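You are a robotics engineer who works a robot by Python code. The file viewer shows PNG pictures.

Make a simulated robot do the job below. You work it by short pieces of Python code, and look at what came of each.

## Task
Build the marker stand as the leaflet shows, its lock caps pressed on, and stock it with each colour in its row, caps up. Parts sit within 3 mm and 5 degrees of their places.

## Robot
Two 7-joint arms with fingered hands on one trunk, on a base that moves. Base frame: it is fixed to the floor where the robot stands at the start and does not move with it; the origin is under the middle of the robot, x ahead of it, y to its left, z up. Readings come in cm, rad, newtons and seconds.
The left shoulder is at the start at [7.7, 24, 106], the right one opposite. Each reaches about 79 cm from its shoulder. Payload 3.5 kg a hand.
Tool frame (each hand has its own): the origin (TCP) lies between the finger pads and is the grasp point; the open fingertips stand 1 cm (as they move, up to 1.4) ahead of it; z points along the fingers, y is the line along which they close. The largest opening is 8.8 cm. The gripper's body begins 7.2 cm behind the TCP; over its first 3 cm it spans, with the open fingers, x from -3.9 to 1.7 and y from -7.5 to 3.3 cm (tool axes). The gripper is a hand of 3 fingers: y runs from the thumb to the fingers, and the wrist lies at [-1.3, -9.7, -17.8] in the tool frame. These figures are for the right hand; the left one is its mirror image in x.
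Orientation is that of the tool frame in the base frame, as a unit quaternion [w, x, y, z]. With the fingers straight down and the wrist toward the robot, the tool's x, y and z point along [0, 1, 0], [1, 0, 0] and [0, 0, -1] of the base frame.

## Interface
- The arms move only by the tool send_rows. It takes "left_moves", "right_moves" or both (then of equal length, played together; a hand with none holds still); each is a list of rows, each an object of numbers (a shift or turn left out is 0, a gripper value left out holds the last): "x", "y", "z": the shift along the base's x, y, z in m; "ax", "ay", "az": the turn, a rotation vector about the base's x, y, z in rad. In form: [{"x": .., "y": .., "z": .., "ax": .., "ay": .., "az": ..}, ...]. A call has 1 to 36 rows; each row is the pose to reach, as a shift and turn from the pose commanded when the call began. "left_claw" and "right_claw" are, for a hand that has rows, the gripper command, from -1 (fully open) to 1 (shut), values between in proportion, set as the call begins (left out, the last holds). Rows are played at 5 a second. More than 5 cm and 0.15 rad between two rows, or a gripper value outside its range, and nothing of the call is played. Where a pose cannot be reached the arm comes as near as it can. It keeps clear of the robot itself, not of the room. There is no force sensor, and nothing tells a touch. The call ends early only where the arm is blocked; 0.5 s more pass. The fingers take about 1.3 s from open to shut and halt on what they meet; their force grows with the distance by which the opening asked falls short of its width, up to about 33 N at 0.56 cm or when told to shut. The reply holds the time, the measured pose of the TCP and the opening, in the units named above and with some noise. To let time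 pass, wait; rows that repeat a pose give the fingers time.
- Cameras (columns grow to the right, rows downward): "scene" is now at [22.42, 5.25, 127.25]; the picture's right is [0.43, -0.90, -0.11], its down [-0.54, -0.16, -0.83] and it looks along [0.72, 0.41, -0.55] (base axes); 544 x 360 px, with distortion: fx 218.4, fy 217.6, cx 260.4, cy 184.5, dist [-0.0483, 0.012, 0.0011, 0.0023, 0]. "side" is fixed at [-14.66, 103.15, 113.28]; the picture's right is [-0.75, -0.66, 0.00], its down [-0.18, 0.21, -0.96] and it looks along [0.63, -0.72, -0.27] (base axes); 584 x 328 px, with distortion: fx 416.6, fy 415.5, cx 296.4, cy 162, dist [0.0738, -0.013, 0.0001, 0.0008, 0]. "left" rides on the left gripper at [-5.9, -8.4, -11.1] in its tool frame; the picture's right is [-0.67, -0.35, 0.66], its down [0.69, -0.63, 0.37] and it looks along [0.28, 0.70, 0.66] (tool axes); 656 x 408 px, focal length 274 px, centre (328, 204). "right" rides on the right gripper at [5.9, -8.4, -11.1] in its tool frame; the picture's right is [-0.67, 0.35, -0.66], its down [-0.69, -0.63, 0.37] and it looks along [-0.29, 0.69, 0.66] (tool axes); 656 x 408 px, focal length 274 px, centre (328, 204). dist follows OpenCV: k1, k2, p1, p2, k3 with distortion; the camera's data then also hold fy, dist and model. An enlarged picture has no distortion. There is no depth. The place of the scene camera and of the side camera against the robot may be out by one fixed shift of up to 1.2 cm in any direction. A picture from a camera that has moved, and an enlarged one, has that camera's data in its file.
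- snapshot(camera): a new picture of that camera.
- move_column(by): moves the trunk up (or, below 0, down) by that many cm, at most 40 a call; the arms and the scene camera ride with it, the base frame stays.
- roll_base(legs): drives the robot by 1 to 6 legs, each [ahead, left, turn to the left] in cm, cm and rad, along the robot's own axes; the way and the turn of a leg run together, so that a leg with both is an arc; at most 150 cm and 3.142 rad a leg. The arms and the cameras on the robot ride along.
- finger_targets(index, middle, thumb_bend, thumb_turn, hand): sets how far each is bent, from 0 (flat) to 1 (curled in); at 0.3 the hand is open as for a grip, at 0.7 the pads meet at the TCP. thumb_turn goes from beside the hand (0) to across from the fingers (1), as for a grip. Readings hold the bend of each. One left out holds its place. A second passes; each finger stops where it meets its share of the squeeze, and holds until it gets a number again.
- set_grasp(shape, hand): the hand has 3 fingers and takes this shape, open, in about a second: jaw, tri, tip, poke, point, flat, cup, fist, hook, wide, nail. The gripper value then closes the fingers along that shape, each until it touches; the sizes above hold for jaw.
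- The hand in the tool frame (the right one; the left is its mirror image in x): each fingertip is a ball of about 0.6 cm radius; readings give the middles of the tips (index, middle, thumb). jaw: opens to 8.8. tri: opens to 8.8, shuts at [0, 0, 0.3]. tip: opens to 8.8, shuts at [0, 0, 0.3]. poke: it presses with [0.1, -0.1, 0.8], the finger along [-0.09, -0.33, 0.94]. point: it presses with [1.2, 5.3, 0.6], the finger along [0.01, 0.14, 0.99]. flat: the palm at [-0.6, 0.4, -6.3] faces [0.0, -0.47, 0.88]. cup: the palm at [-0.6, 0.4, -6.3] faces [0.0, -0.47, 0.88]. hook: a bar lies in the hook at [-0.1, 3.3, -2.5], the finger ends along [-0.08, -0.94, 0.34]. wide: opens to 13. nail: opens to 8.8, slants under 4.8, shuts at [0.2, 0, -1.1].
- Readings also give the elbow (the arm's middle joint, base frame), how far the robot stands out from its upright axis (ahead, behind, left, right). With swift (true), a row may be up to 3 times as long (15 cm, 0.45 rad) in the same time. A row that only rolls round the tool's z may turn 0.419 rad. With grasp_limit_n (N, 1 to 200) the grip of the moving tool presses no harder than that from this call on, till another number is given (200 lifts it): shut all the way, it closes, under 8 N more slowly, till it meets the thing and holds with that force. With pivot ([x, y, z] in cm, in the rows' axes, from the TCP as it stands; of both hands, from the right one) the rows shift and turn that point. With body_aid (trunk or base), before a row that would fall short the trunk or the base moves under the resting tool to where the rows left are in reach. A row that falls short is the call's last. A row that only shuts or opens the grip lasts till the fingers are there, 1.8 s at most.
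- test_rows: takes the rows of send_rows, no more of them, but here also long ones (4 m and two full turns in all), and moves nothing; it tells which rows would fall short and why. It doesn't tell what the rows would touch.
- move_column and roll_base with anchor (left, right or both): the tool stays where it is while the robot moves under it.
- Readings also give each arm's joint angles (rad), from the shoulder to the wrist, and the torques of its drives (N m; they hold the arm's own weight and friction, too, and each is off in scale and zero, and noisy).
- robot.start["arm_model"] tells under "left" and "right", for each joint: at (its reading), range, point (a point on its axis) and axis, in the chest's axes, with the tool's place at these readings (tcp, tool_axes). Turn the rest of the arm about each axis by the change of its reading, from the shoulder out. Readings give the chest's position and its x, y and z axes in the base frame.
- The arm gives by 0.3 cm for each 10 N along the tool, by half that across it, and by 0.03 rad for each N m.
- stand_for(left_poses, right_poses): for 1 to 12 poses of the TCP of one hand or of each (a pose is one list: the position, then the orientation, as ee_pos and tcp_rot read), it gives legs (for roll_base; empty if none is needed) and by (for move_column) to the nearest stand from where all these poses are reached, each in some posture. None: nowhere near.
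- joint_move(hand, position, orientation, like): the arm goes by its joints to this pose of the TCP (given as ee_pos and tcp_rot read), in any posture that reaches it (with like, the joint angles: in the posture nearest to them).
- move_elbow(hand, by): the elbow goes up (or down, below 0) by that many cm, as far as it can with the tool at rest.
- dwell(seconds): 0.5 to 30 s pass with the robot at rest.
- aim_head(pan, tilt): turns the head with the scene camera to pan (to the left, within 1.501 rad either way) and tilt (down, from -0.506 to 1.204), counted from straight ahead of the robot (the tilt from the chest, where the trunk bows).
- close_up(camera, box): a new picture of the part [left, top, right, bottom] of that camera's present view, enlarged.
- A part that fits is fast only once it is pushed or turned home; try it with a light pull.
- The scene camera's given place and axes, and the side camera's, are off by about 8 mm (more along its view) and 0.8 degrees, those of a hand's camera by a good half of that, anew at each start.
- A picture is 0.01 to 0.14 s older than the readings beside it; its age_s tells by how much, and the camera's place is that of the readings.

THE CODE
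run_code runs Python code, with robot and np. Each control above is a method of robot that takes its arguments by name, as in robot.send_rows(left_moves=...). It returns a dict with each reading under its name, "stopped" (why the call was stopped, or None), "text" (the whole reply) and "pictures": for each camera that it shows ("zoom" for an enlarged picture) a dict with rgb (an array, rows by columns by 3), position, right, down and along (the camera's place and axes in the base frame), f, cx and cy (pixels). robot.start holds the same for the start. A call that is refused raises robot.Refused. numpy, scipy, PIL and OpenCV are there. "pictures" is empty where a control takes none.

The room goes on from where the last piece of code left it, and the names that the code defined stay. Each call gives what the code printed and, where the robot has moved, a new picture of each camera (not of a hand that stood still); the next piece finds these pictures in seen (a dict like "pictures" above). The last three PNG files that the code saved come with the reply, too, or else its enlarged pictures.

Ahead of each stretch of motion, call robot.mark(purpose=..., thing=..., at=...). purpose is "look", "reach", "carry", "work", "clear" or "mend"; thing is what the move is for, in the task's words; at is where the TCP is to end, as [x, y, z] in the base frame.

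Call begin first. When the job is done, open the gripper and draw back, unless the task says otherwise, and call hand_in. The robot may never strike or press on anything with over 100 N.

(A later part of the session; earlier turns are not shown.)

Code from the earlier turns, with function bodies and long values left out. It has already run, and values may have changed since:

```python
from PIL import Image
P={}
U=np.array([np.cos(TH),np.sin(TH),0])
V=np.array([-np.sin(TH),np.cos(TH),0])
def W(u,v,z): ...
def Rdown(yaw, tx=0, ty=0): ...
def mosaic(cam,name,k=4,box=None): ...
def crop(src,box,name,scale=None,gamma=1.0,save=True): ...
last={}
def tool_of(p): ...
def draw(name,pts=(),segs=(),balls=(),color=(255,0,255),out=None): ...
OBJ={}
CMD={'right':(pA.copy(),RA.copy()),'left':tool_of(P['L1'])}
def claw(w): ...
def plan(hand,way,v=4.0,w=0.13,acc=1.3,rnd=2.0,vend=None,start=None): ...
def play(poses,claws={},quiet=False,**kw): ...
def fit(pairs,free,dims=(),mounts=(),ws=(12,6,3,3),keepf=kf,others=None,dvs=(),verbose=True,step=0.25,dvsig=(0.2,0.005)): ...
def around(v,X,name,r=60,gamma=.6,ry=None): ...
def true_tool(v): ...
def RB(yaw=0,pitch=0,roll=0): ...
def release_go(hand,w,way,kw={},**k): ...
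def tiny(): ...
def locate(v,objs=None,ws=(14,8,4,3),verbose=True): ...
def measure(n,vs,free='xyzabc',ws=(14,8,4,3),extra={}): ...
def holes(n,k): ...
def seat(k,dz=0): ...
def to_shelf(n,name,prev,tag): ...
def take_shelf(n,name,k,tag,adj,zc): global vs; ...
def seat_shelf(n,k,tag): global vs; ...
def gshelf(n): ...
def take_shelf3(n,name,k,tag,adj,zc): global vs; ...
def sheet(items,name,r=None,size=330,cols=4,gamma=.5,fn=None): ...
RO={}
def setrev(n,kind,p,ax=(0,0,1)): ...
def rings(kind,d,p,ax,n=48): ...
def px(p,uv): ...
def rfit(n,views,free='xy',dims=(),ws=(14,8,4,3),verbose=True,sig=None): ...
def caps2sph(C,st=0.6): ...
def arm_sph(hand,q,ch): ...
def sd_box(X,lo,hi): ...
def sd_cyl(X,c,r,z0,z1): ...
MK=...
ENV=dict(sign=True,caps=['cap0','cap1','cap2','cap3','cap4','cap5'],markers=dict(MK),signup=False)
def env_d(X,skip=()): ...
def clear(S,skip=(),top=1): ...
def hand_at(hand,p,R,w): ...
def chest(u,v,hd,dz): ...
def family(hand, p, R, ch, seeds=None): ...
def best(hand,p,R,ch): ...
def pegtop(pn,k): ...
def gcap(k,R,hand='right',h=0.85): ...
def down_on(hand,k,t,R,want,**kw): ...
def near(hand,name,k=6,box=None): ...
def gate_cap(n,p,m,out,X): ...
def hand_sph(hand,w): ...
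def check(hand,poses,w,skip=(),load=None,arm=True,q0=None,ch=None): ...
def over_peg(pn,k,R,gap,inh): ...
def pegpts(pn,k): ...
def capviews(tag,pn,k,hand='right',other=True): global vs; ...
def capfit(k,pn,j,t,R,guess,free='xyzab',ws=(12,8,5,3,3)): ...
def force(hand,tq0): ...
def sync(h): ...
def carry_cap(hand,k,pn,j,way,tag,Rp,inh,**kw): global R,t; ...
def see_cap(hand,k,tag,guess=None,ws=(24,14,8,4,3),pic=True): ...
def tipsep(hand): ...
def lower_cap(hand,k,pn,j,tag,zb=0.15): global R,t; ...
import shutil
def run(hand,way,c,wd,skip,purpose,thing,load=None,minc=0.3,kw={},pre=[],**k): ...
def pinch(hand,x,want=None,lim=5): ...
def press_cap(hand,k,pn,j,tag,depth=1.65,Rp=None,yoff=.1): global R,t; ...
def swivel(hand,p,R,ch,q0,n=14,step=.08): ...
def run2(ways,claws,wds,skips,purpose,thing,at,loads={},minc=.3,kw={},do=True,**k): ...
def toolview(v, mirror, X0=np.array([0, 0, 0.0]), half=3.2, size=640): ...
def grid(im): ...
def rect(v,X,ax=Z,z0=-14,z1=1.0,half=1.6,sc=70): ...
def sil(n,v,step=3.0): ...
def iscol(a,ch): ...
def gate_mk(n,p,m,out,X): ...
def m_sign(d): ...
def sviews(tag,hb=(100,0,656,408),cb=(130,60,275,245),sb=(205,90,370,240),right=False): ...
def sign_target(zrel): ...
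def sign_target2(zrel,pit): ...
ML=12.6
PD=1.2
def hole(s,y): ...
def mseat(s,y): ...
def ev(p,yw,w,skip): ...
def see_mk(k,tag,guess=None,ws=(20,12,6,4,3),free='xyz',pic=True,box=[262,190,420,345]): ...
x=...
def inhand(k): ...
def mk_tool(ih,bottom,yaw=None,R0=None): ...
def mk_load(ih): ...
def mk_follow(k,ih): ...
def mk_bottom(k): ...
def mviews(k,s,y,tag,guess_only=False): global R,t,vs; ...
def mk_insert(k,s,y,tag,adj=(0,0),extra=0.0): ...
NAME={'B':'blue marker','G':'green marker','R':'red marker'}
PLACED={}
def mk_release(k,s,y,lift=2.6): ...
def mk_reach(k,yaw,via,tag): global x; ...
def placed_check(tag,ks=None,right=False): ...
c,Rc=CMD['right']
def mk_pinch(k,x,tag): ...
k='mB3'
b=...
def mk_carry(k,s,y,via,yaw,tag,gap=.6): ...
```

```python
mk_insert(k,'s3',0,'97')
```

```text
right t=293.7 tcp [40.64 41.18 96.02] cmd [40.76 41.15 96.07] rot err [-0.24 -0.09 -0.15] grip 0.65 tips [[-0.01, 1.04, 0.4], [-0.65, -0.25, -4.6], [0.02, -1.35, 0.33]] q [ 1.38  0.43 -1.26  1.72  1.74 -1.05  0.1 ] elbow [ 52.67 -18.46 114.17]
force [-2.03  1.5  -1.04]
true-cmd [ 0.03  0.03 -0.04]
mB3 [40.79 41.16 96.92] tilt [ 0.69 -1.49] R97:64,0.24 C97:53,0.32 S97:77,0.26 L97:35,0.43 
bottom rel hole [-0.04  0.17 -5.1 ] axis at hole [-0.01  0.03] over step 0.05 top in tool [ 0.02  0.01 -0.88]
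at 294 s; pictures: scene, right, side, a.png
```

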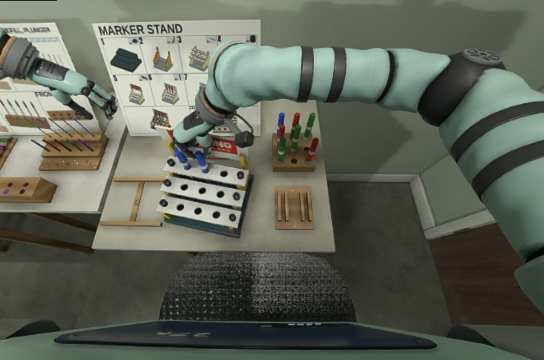

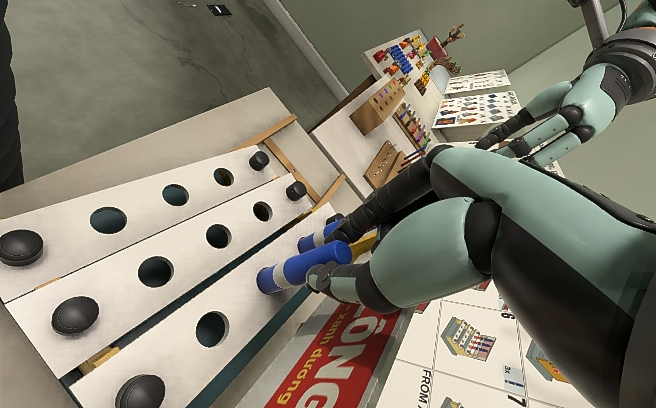

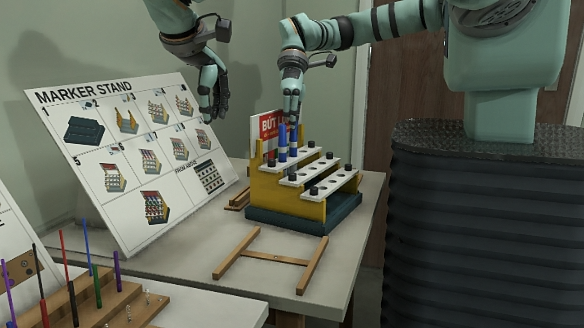

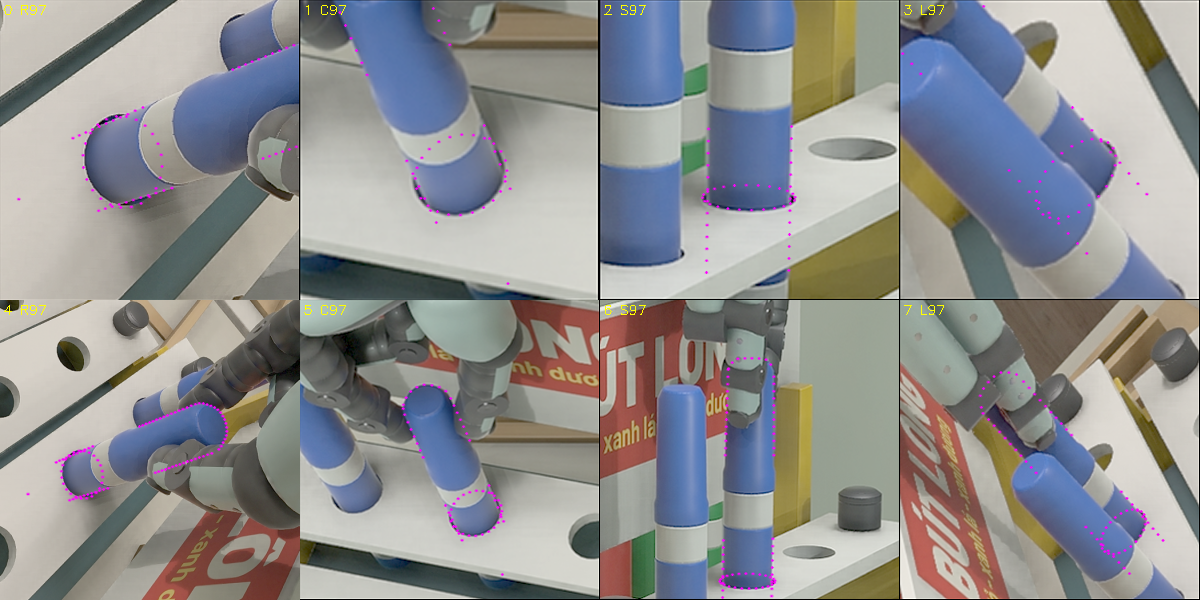

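```python
mk_release('mB3','s3',0); c,Rc=CMD['right']
if mk_reach('mB1',70,[(c+[0,0,2.8]-1*V,.05),(W(57,11,102.5),.4),(W(67,3.5,98.5),.9)],'98'): placed_check('98b')
```

```text
15 rows: hand (1.25, 'mG2', 14) load (99,) arm (12.62, 'sign', 0) margin 0.53 ikerr 0.001
right t=299.5 tcp [62.47 31.4  90.14] cmd [62.44 31.25 90.18] rot err [0.13 0.09 0.08] grip 2.85 tips [[-0.03, 1.88, 0.29], [-0.64, -0.28, -3.97], [-0.04, -1.95, 0.17]] q [ 1.23  0.79 -1.29  1.67  1.29 -0.93  0.71] elbow [ 48.91 -29.34 114.02]
mB1 [62.44 31.11 91.04] tilt [0. 0.] R98:117,0.12 
axis at pinch line [-0.05 -0.14] top z -0.86 moved [ 0.   -0.15 -0.04]
mB2 [39.69 45.7  96.85] tilt [-0.01 -0.1 ] C98b:64,0.37 S98b:106,0.31 L98b:60,0.57 
    foot rel seat [-0.04  0.02 -0.03] top rel [-0.04 -0.   -0.03]
mB3 [40.7  41.36 96.85] tilt [ 0.33 -0.65] C98b:63,0.34 S98b:110,0.41 L98b:71,0.29 
    foot rel seat [-0.05  0.19 -0.03] top rel [-0.01  0.04 -0.03]
at 300 s; pictures: scene, right, side, a.png
```

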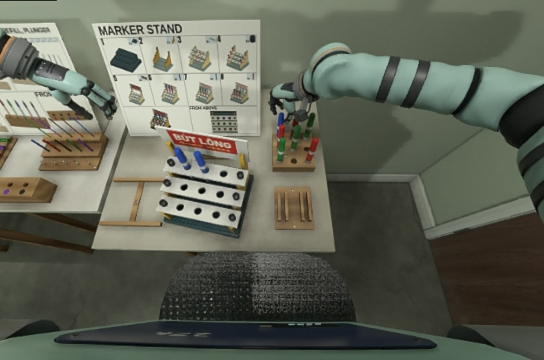

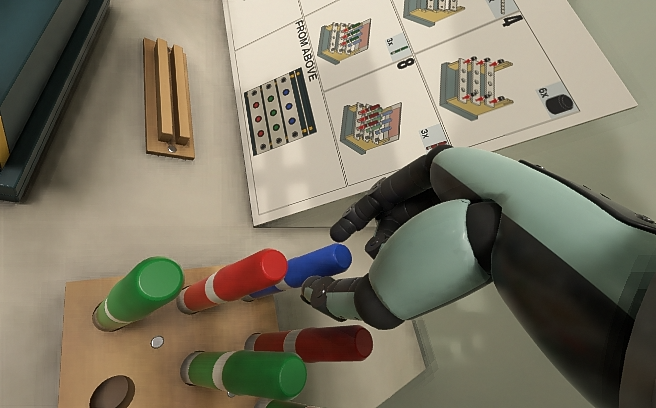

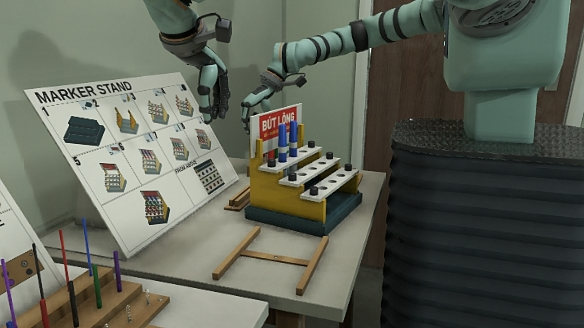

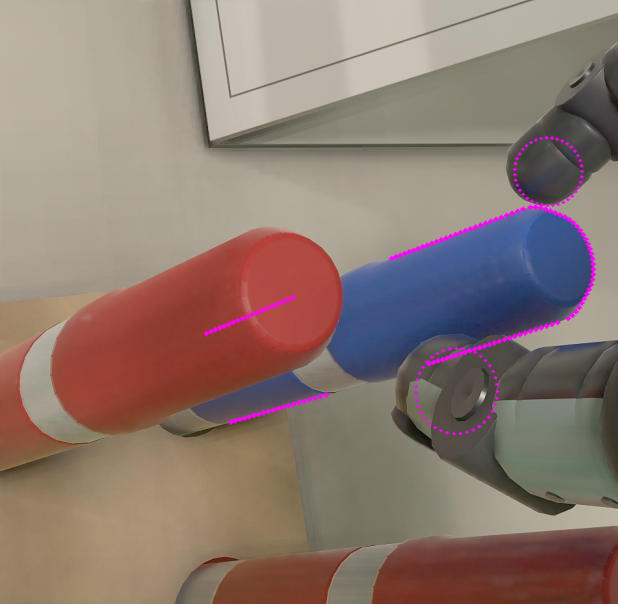

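```python
def lean(k,deg=1.3):
    # a marker lifted free leans a little toward the index finger
    c,Rc=CMD['right']; a=Rc.T@RO[k]['ax']; top=Rc.T@(RO[k]['p']-c); a[1]=np.radians(deg); a[0]*=.5; a/=np.linalg.norm(a); top[1]=.5*top[1]+.08; setrev(k,'marker',c+Rc@top,Rc@a)
k='mB1'
if mk_pinch(k,x,'99'):
    b=mk_bottom(k); lean(k)
    mk_carry(k,'s3',-4.5,[(b+[0,0,14.8],0),(W(60,2.5,93),.35),(W(51.5,6.5,92.7),.85)],122,'100')
```

```text
sep 2.29
mB1 [62.36 31.12 91.13] tilt [-0.35  0.09] R99:117,0.27 
axis at pinch line [0.07 0.02] tilt [ 0.42 -0.05]
load gaps [(1.26, 'cap4'), (1.35, 'cap4'), (1.92, 'mG1')]
21 rows: hand (1.32, 'mR2', 0) load (0.55, 's3', 20) arm (13.07, 'mR3', 0) margin 0.33 ikerr 0.001
right t=305.5 tcp [ 41.82  36.98 101.63] cmd [ 41.82  36.92 101.67] rot err [ 0.08 -0.06 -0.2 ] grip 1.1 tips [[0.12, 1.11, 0.34], [-0.75, -0.33, -4.62], [0.08, -1.24, 0.27]] q [ 1.45  0.6  -1.2   1.89  1.89 -1.12  0.14] elbow [ 52.58 -22.61 118.36]
true-cmd [0.12 0.   0.05]
mB1 [ 41.85  36.98 102.52] tilt [ 0.55 -1.1 ] R100:58,0.26 C100:75,0.38 S100:104,0.33 L100:90,0.49 
bottom rel hole [0.07 0.27 0.5 ] axis at hole [0.07 0.28] over step 5.64 top in tool [ 0.05  0.11 -0.79]
at 306 s; pictures: scene, right, side, b.png, a.png
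```

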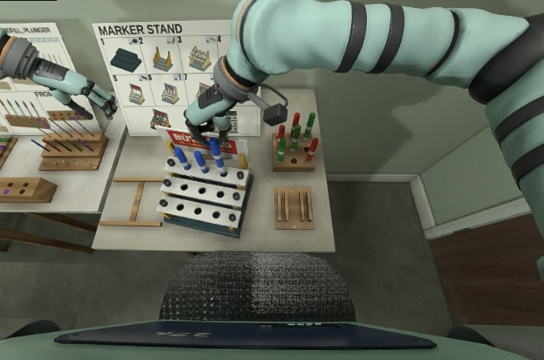

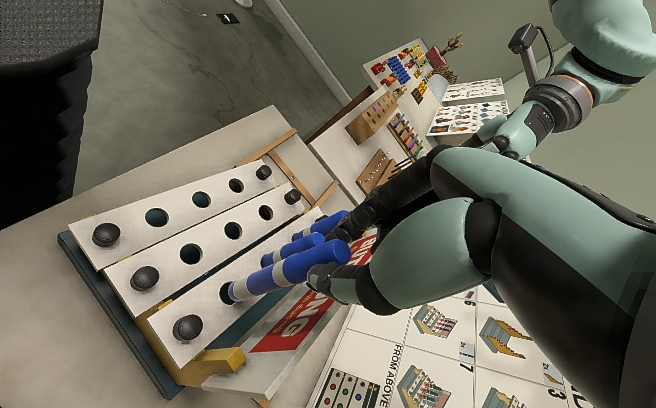

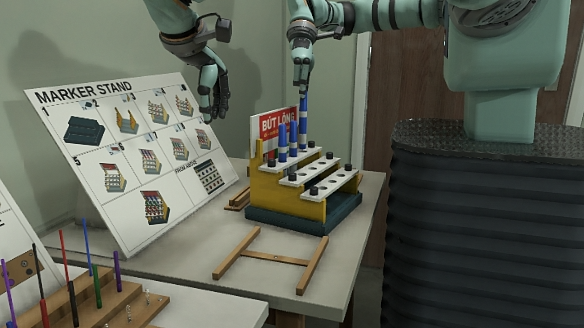

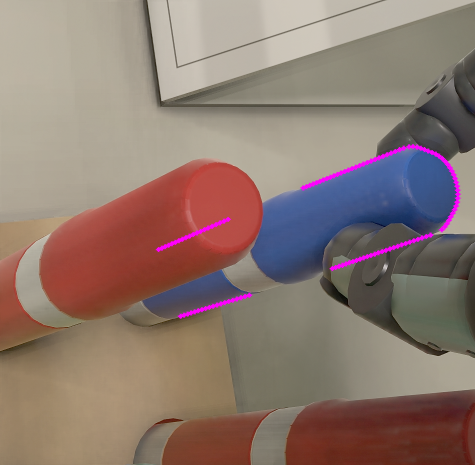

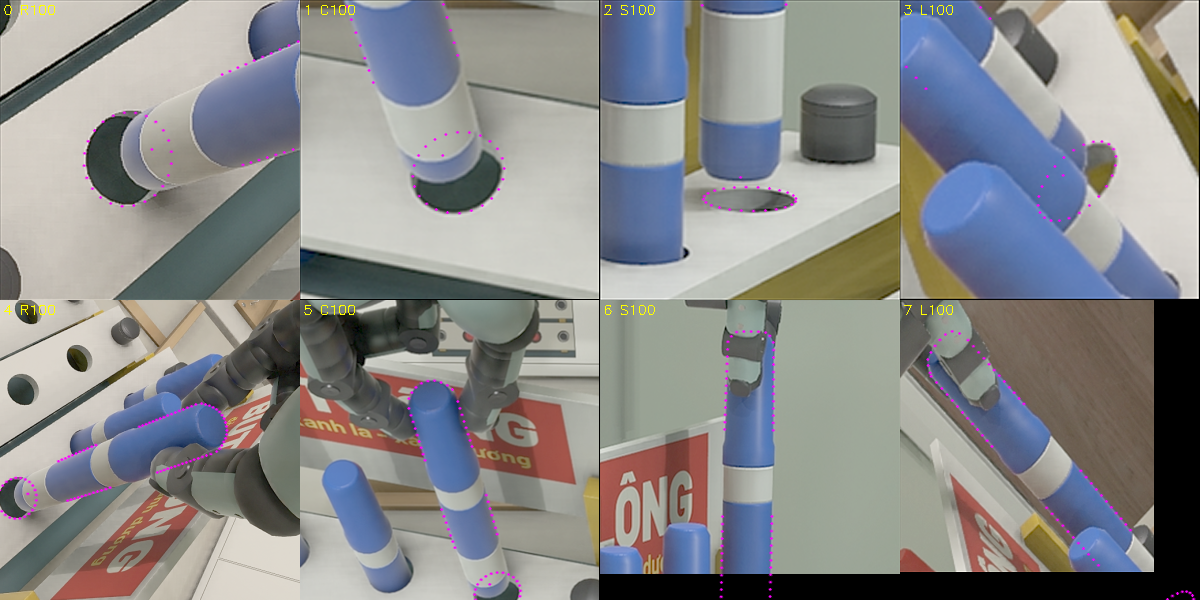

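```python
def seated(k,s,y,tol=.22):
    d=mk_bottom(k)-mseat(s,y); ok=np.hypot(*d[:2])<tol and abs(d[2])<.25; print('seated',ok); return ok
mk_insert(k,'s3',-4.5,'101'); shutil.copy('a.png','c.png')
if seated(k,'s3',-4.5):
    mk_release('mB1','s3',-4.5); c,Rc=CMD['right']
    if mk_reach('mG1',112,[(c+[0,0,2.6]-1*V,.05),(W(56,8,102),.5),(W(60.5,3,98),.9)],'102'): placed_check('102b',['mB1'])
```

```text
right t=307.8 tcp [41.75 36.93 96.09] cmd [41.69 36.87 96.03] rot err [ 0.11  0.06 -0.2 ] grip 1.29 tips [[0.12, 1.11, 0.34], [-0.75, -0.33, -4.62], [0.05, -1.25, 0.17]] q [ 1.36  0.56 -1.26  1.85  1.76 -1.08  0.1 ] elbow [ 52.19 -21.87 114.89]
force [-0.58 -1.7   0.54]
true-cmd [ 0.08  0.   -0.03]
mB1 [41.64 36.91 96.86] tilt [-0.64  0.12] R101:66,0.17 C101:54,0.33 S101:69,0.39 L101:30,0.55 
bottom rel hole [ 0.05 -0.07 -5.16] axis at hole [-0.   -0.05] over step -0.02 top in tool [ 0.09  0.1  -0.86]
seated True
13 rows: hand (1.31, 'mB1', 0) load (99,) arm (11.44, 'mR3', 12) margin 0.55 ikerr 0.001
right t=313.1 tcp [55.13 27.9  90.17] cmd [55.17 27.92 90.18] rot err [0.11 0.02 0.26] grip 2.52 tips [[0.01, 1.9, 0.4], [-0.65, -0.38, -4.07], [-0.01, -2.1, 0.19]] q [ 1.11  0.84 -1.17  1.75  1.86 -1.04 -0.27] elbow [ 47.34 -31.39 111.75]
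mG1 [55.17 28.   91.07] tilt [0. 0.] R102:152,0.24 
axis at pinch line [-0.03  0.07] top z -0.89 moved [-0.    0.08 -0.01]
mB1 [41.74 36.9  96.83] tilt [-0.16 -0.05] C102b:58,0.27 S102b:107,0.46 L102b:67,0.46 
    foot rel seat [ 0.05 -0.04 -0.05] top rel [ 0.02 -0.04 -0.05]
at 313 s; pictures: scene, right, side, c.png, a.png
```

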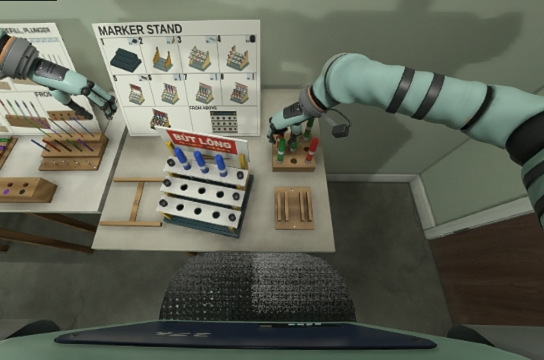

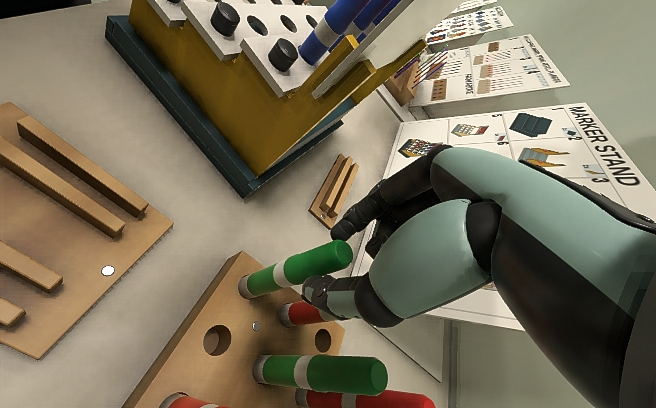

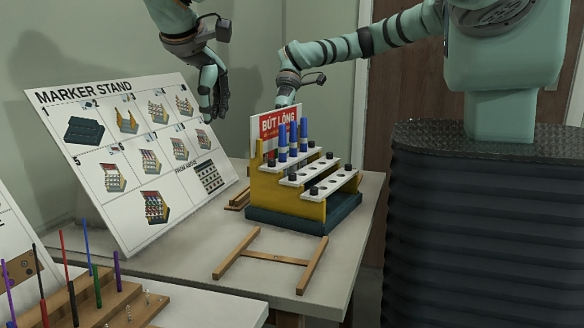

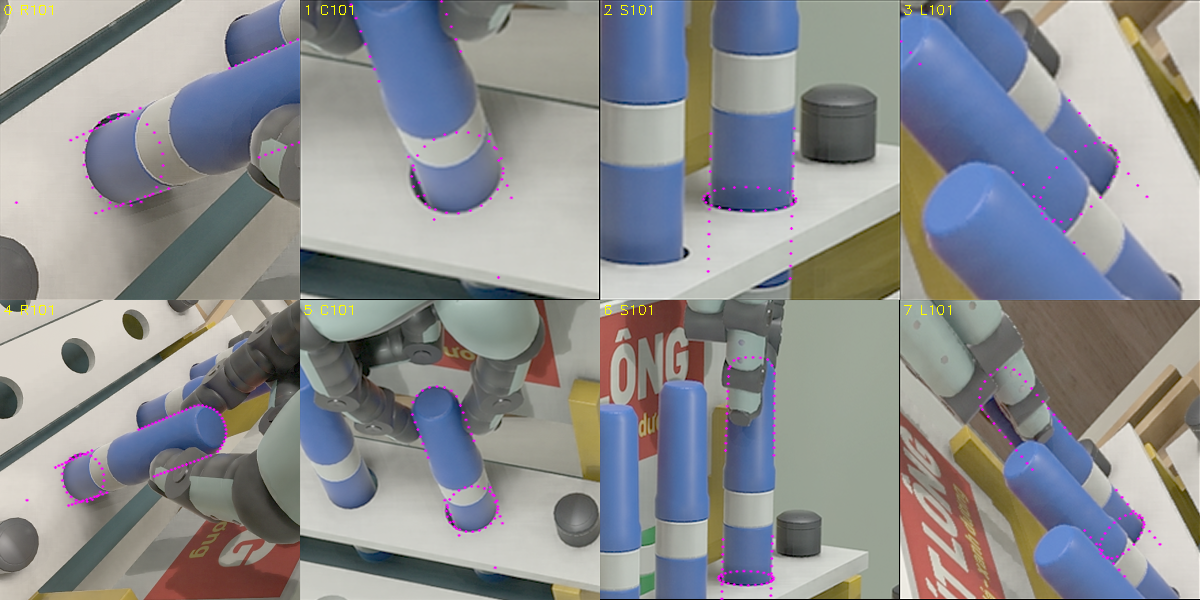

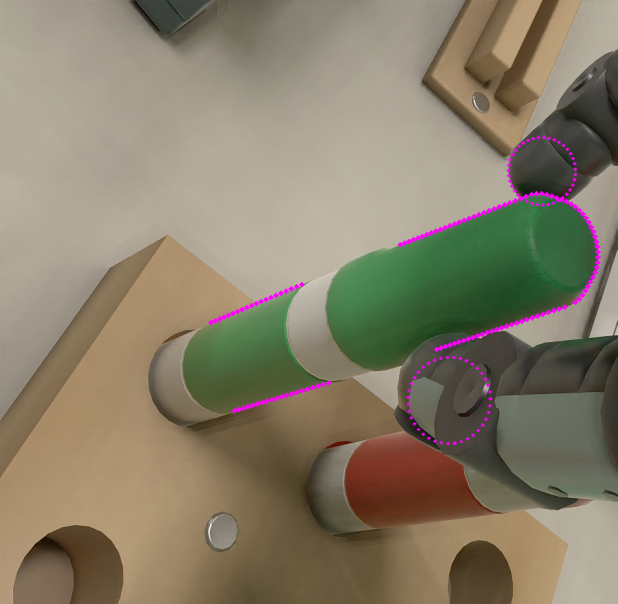

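```python
k='mG1'
if mk_pinch(k,x*[.5,.5,1],'103'):
    b=mk_bottom(k); lean(k,.8)
    mk_carry(k,'s2',4.5,[(b+[0,0,7]-1.5*U,0),(W(53,3.5,89.5),.3),(W(47,9,91),.8),(hole('s2',1)+[0,0,2.9]-.7*U,1)],124,'104')
```

```text
sep 2.47
mG1 [55.04 27.74 91.23] tilt [-0.62 -1.28] R103:151,0.42 
axis at pinch line [ 0.17 -0.1 ] tilt [ 0.96 -0.88]
at 315 s; pictures: scene, right, side, b.png
```

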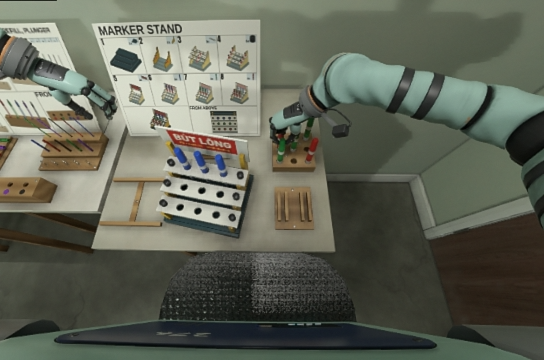

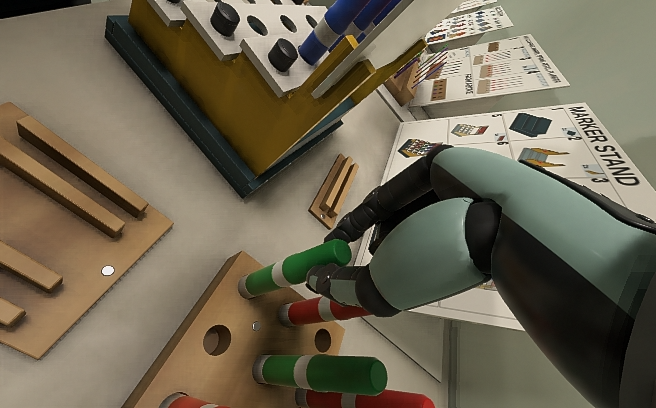

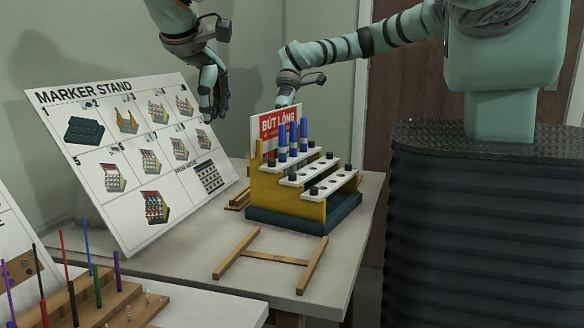

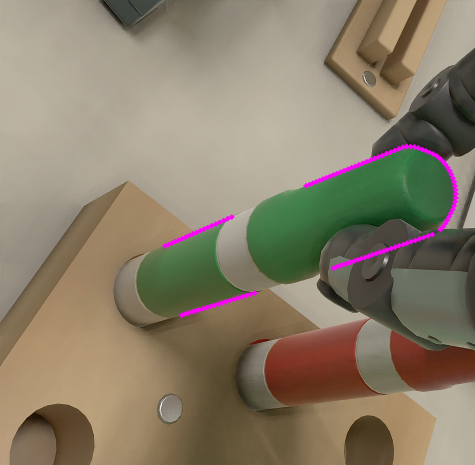

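```python
v='R103'; foot=MK[k]-[0,0,11.5]+[0,.08,0]; setrev(k,'marker',[55.17,28.0,91.07])
for w in (12,8,5,3):
    rfit(k,[v],'xy',ws=(w,),verbose=w==3); a=RO[k]['p']-foot; RO[k]['ax']=a/np.linalg.norm(a)
t,R=true_tool(v); a=R.T@RO[k]['ax']; top=R.T@(RO[k]['p']-t); print(top+a*(0.3-top[2])/a[2],np.degrees(a[:2]),last['right_fingertips'])
Image.fromarray(np.hstack([grid(toolview(v_,False,half=2.4,size=420)[:,:]) if False else toolview(v_,False,half=2.4,size=420) for v_ in ('R90','R99','R103')])).save('a.png')
```

```text
mG1 [55.08 27.93 91.07] tilt [-0.48 -0.37] R103:153,0.34 
[0.07 0.04 0.3 ] [ 0.48 -0.08] [[0.12, 1.11, 0.44], [-0.74, -0.25, -4.48], [0.01, -1.36, 0.34]]
at 315 s; pictures: a.png
```

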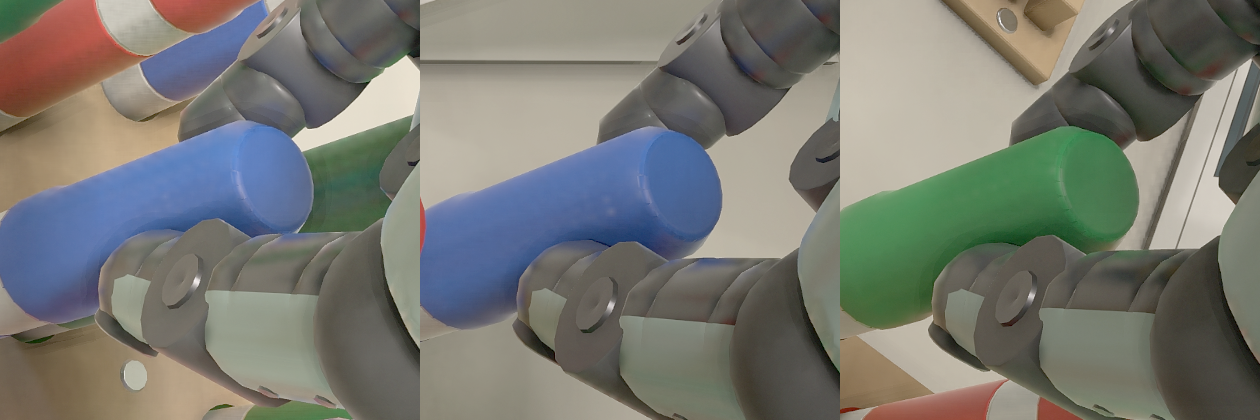

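```python
def mk_pinch(k,x,tag):
    c,Rc=CMD['right']; d=Rc@np.array([x[0]+.0,x[1]-.03,0]); 
    if np.linalg.norm(d)<.06: d*=0
    play({'right':[(c+d,Rc)]*5},{'right':1.0},grasp_limit_n=4,quiet=True); sep=tipsep('right'); print('sep',round(sep,2))
    mosaic('right','R'+tag,6,[200,190,400,345]); v='R'+tag; P[v]['dv']=np.r_[CMD['right'][0]-tool_of(P[v])[0],0,0,0]
    foot=RO[k]['p']-[0,0,11.5]
    for w in (12,8,5,3):
        rfit(k,[v],'xy',ws=(w,),verbose=w==3); a=RO[k]['p']-foot; RO[k]['ax']=a/np.linalg.norm(a)
    t,R=true_tool(v); a=R.T@RO[k]['ax']; top=R.T@(RO[k]['p']-t); xx=top+a*(0.3-top[2])/a[2]; print('axis at pinch line',xx[:2],'tilt',np.degrees(a[:2]))
    crop(v,[0,0,950,930],'b',gamma=.6,scale=.5); draw('b',pts=sil(k,v,8)[5])
    return 1.9<sep<2.62 and abs(xx[0])<.13
b=mk_bottom(k); lean(k,.6)
mk_carry(k,'s2',4.5,[(b+[0,0,7]-1.5*U,0),(W(53,3.5,89.5),.3),(W(47,9,91),.8),(hole('s2',1)+[0,0,2.9]-.7*U,1)],124,'104')
```

```text
load gaps [(1.63, 's3'), (1.64, 's3'), (1.69, 's3')]
20 rows: hand (2.16, 'mR1', 0) load (0.55, 's2', 19) arm (11.78, 'mR3', 0) margin 0.27 ikerr 0.001
right t=319.0 tcp [35.38 44.77 99.73] cmd [35.48 44.67 99.73] rot err [-0.07  0.11 -0.17] grip 1.0 tips [[0.12, 1.11, 0.44], [-0.66, -0.22, -4.59], [0.11, -1.34, 0.33]] q [ 1.52  0.28 -1.25  1.66  1.79 -1.1   0.21] elbow [ 52.95 -12.53 117.1 ]
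true-cmd [ 0.03 -0.02 -0.03]
mG1 [ 35.39  44.6  100.63] tilt [0.6  0.59] R104:100,0.35 C104:85,0.52 S104:114,0.46 L104:88,0.23 
bottom rel hole [-0.16 -0.2   0.61] axis at hole [-0.17 -0.2 ] over step 5.75 top in tool [ 0.14  0.04 -0.92]
at 319 s; pictures: scene, right, side, a.png
```

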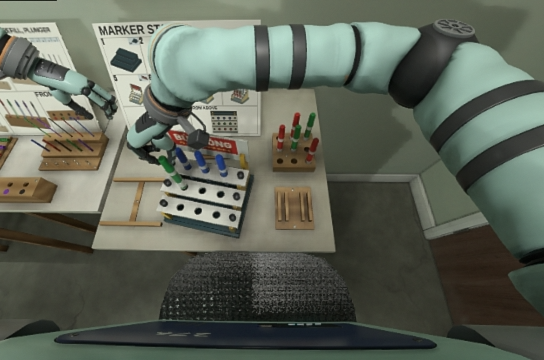

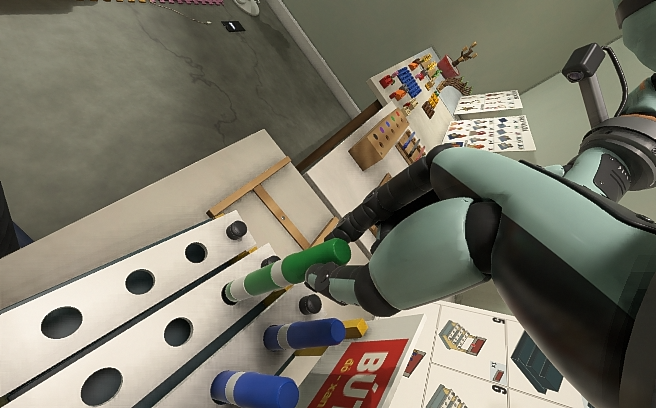

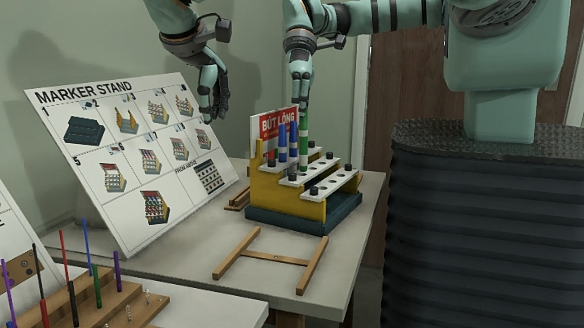

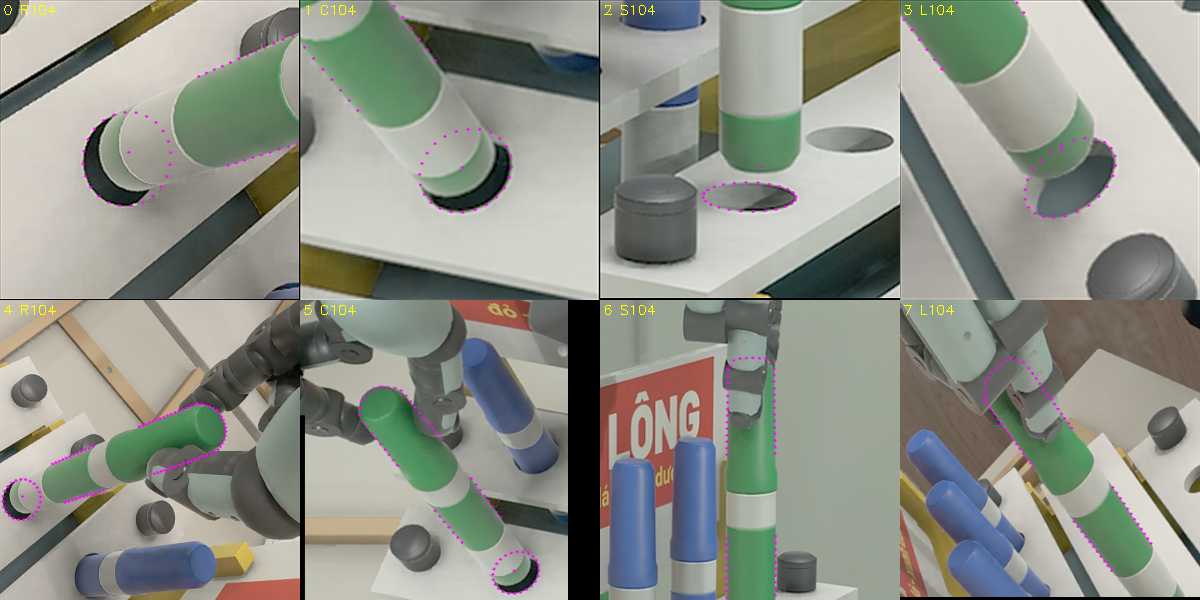

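```python
mk_insert(k,'s2',4.5,'105'); shutil.copy('a.png','c.png')
if seated(k,'s2',4.5):
    mk_release('mG1','s2',4.5); c,Rc=CMD['right']
    if mk_reach('mG2',67,[(c+[0,0,2.4]-1.5*V,.05),(W(50.5,9,100.3),.35),(W(62,-.5,97.5),.9)],'106'): placed_check('106b',['mG1'])
```

```text
right t=321.3 tcp [35.49 45.02 94.02] cmd [35.47 44.78 93.98] rot err [-0.2   0.01 -0.18] grip 1.0 tips [[0.12, 1.11, 0.44], [-0.66, -0.22, -4.59], [0.07, -1.31, 0.2]] q [ 1.41  0.24 -1.32  1.61  1.66 -1.03  0.15] elbow [ 52.09 -12.51 113.82]
force [-1.41 -0.64  0.13]
true-cmd [0.05 0.08 0.04]
mG1 [35.39 44.81 94.95] tilt [-0.28  0.51] R105:92,0.21 C105:56,0.53 S105:79,0.42 L105:40,0.33 
bottom rel hole [ 0.08 -0.01 -5.07] axis at hole [0.07 0.03] over step 0.07 top in tool [ 0.13  0.04 -0.93]
seated True
17 rows: hand (1.25, 'mR3', 16) load (99,) arm (10.59, 'sign', 0) margin 0.28 ikerr 0.001
right t=327.4 tcp [60.58 26.07 90.13] cmd [60.48 25.94 90.18] rot err [ 0.11 -0.02 -0.07] grip 2.11 tips [[0.0, 1.79, 0.4], [-0.73, -0.3, -3.94], [0.13, -2.0, 0.27]] q [ 1.15  0.95 -1.28  1.9   1.18 -0.95  0.87] elbow [ 46.23 -34.   114.13]
mG2 [60.48 25.88 91.18] tilt [0. 0.] R106:155,0.19 
axis at pinch line [-0.02 -0.06] top z -1.0 moved [-0.   -0.06  0.1 ]
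mG1 [35.43 44.74 94.83] tilt [-0.01  0.  ] C106b:65,0.34 S106b:115,0.19 L106b:85,0.26 
    foot rel seat [ 0.07  0.02 -0.05] top rel [ 0.07  0.03 -0.05]
at 327 s; pictures: scene, right, side, c.png, a.png
```

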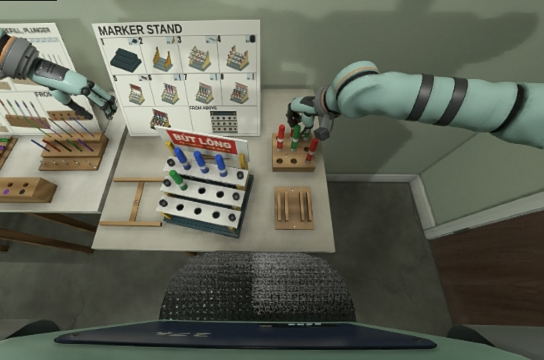

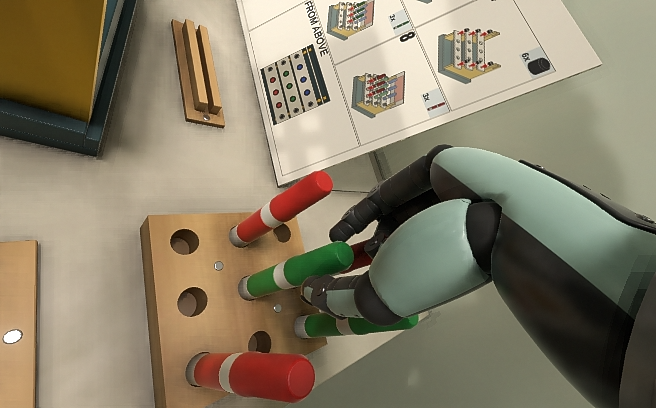

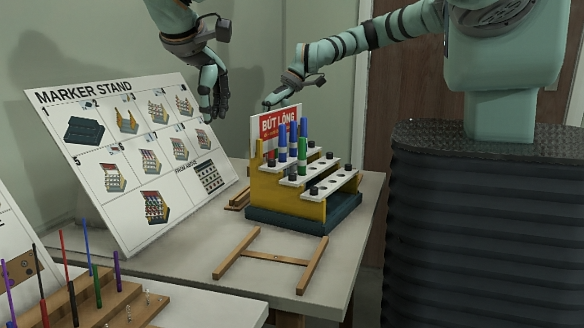

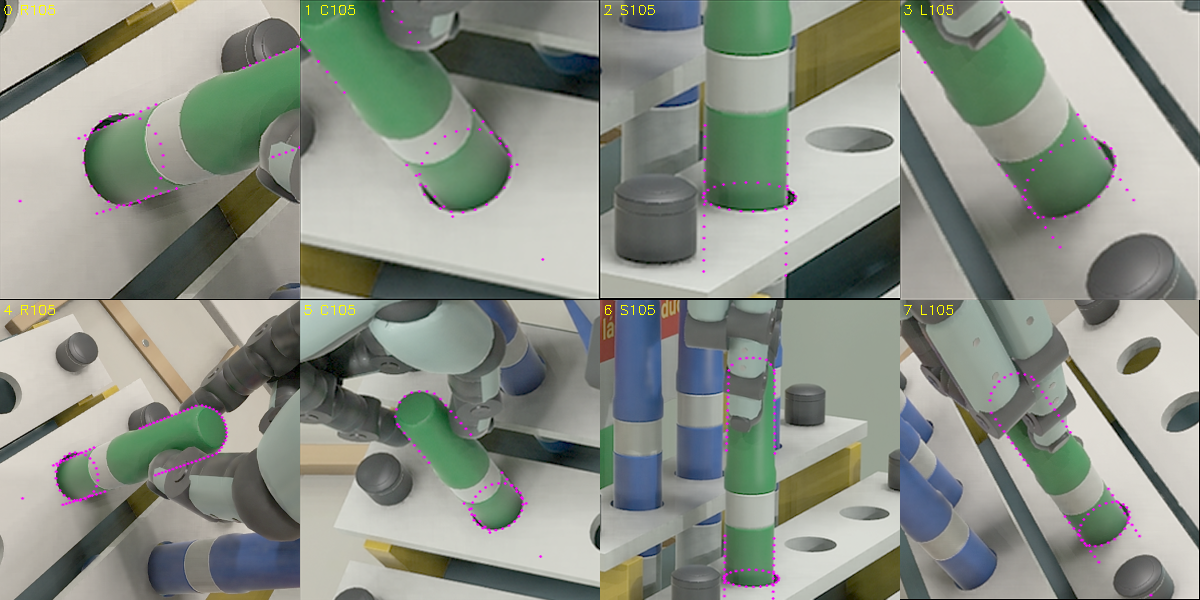

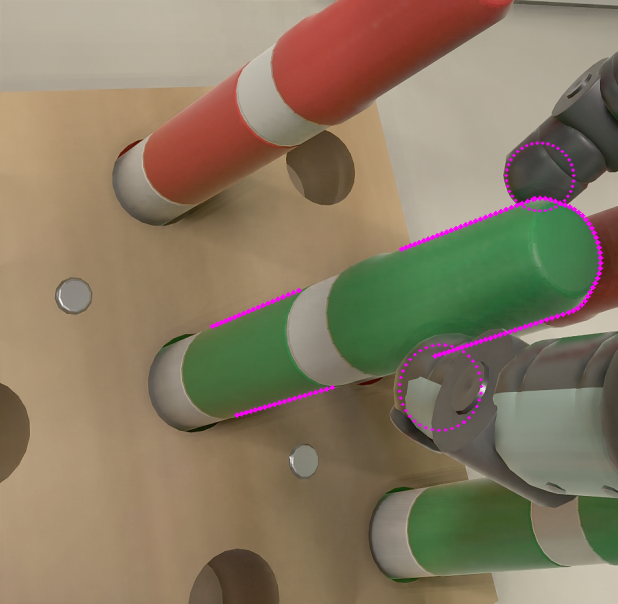

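```python
k='mG2'
if mk_pinch(k,x*[.5,1,1],'107'):
    b=mk_bottom(k); lean(k,.6)
    mk_carry(k,'s2',0,[(b+[0,0,7.5]-1.5*U,0),(W(56,0.5,89),.3),(W(47.5,8.5,91),.85)],127,'108')
```

```text
sep 2.49
mG2 [60.33 25.69 91.18] tilt [-0.73 -0.93] R107:139,0.22 
axis at pinch line [ 0.05 -0.17] tilt [ 0.34 -1.02]
load gaps [(1.64, 's3'), (1.66, 's3'), (1.75, 'cap3')]
21 rows: hand (1.39, 'mR1', 0) load (0.55, 's2', 20) arm (13.11, 'sign', 20) margin 0.22 ikerr 0.000
right t=333.5 tcp [36.4  40.41 99.59] cmd [36.37 40.36 99.63] rot err [ 0.23  0.21 -0.02] grip 0.92 tips [[0.02, 0.92, 0.37], [-0.75, -0.27, -4.6], [-0.01, -1.45, 0.24]] q [ 1.5   0.42 -1.28  1.81  1.82 -1.08  0.15] elbow [ 53.45 -16.68 117.76]
true-cmd [ 0.07  0.03 -0.  ]
mG2 [ 36.47  40.29 100.6 ] tilt [-0.37  0.47] R108:65,0.21 C108:77,0.82 S108:117,0.33 L108:85,0.44 
bottom rel hole [ 0.17 -0.16  0.57] axis at hole [ 0.17 -0.17] over step 5.72 top in tool [ 0.04 -0.08 -0.98]
at 333 s; pictures: scene, right, side, b.png, a.png
```

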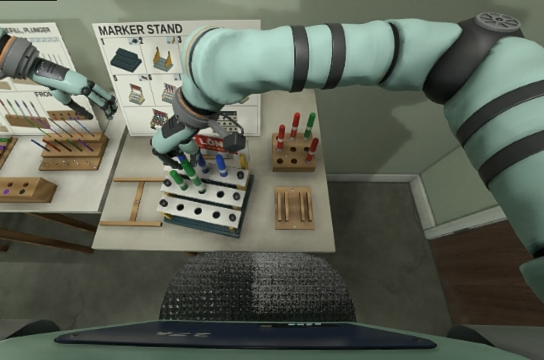

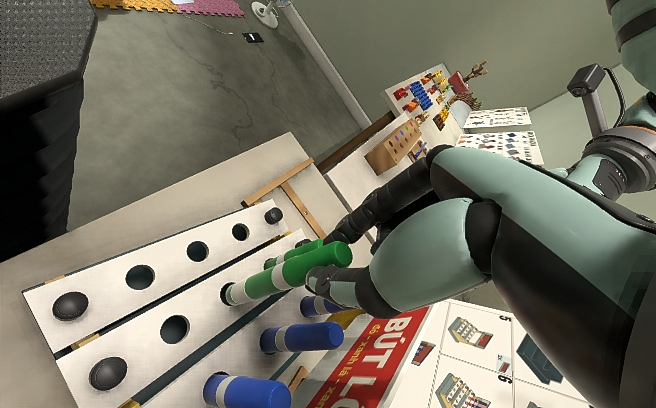

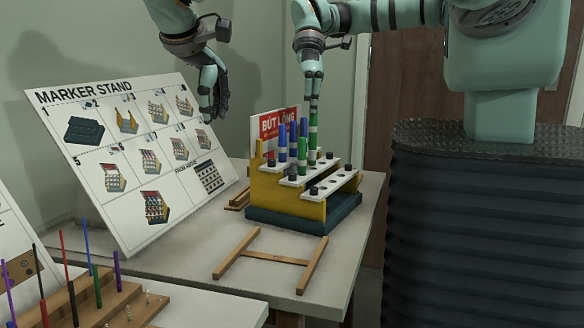

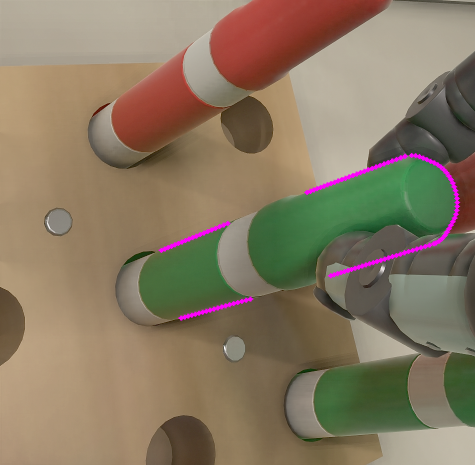

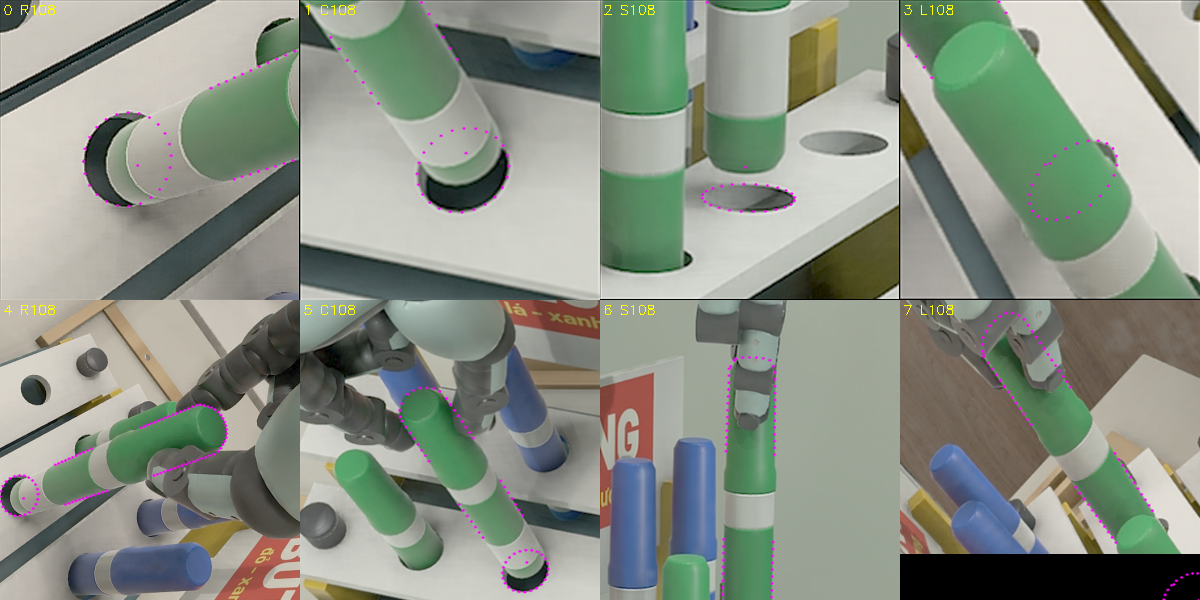

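```python
mk_insert(k,'s2',0,'109'); shutil.copy('a.png','c.png')
if seated(k,'s2',0):
    mk_release('mG2','s2',0); c,Rc=CMD['right']
    if mk_reach('mG3',66,[(c+[0,0,2.4]-1.5*V,.05),(W(52,7,100.3),.35),(W(66,-4,97.5),.9)],'110'): placed_check('110b',['mG2'])
```

```text
right t=335.7 tcp [36.17 40.49 93.83] cmd [36.18 40.48 93.91] rot err [ 0.23  0.21 -0.17] grip 0.83 tips [[0.02, 0.92, 0.37], [-0.75, -0.27, -4.6], [0.11, -1.4, 0.27]] q [ 1.39  0.38 -1.34  1.77  1.69 -1.02  0.1 ] elbow [ 52.6  -16.45 113.72]
force [-0.85 -2.68  1.26]
true-cmd [ 0.04  0.   -0.02]
mG2 [36.2  40.36 94.84] tilt [-0.59 -0.04] R109:56,0.22 C109:51,0.48 S109:75,0.25 L109:37,1.01 
bottom rel hole [-0.01  0.07 -5.19] axis at hole [-0.06  0.08] over step -0.04 top in tool [ 0.09 -0.07 -0.95]
seated True
17 rows: hand (1.13, 'mG2', 0) load (99,) arm (10.41, 'sign', 0) margin 0.31 ikerr 0.001
right t=341.9 tcp [65.93 23.94 90.14] cmd [65.78 23.96 90.18] rot err [ 0.    0.   -0.24] grip 2.57 tips [[0.0, 1.93, 0.33], [-0.69, -0.32, -3.97], [0.01, -2.0, 0.29]] q [ 1.16  1.   -1.28  1.75  1.32 -0.85  0.64] elbow [ 46.27 -34.9  115.09]
mG3 [65.74 23.96 91.03] tilt [0. 0.] R110:145,0.16 
axis at pinch line [ 0.04 -0.02] top z -0.85 moved [-0.04 -0.   -0.05]
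mG2 [36.3  40.41 94.81] tilt [-0.14  0.26] C110b:59,0.31 S110b:110,0.39 L110b:86,0.43 
    foot rel seat [-0.01  0.05 -0.07] top rel [-0.03  0.11 -0.07]
at 342 s; pictures: scene, right, side, c.png, a.png
```

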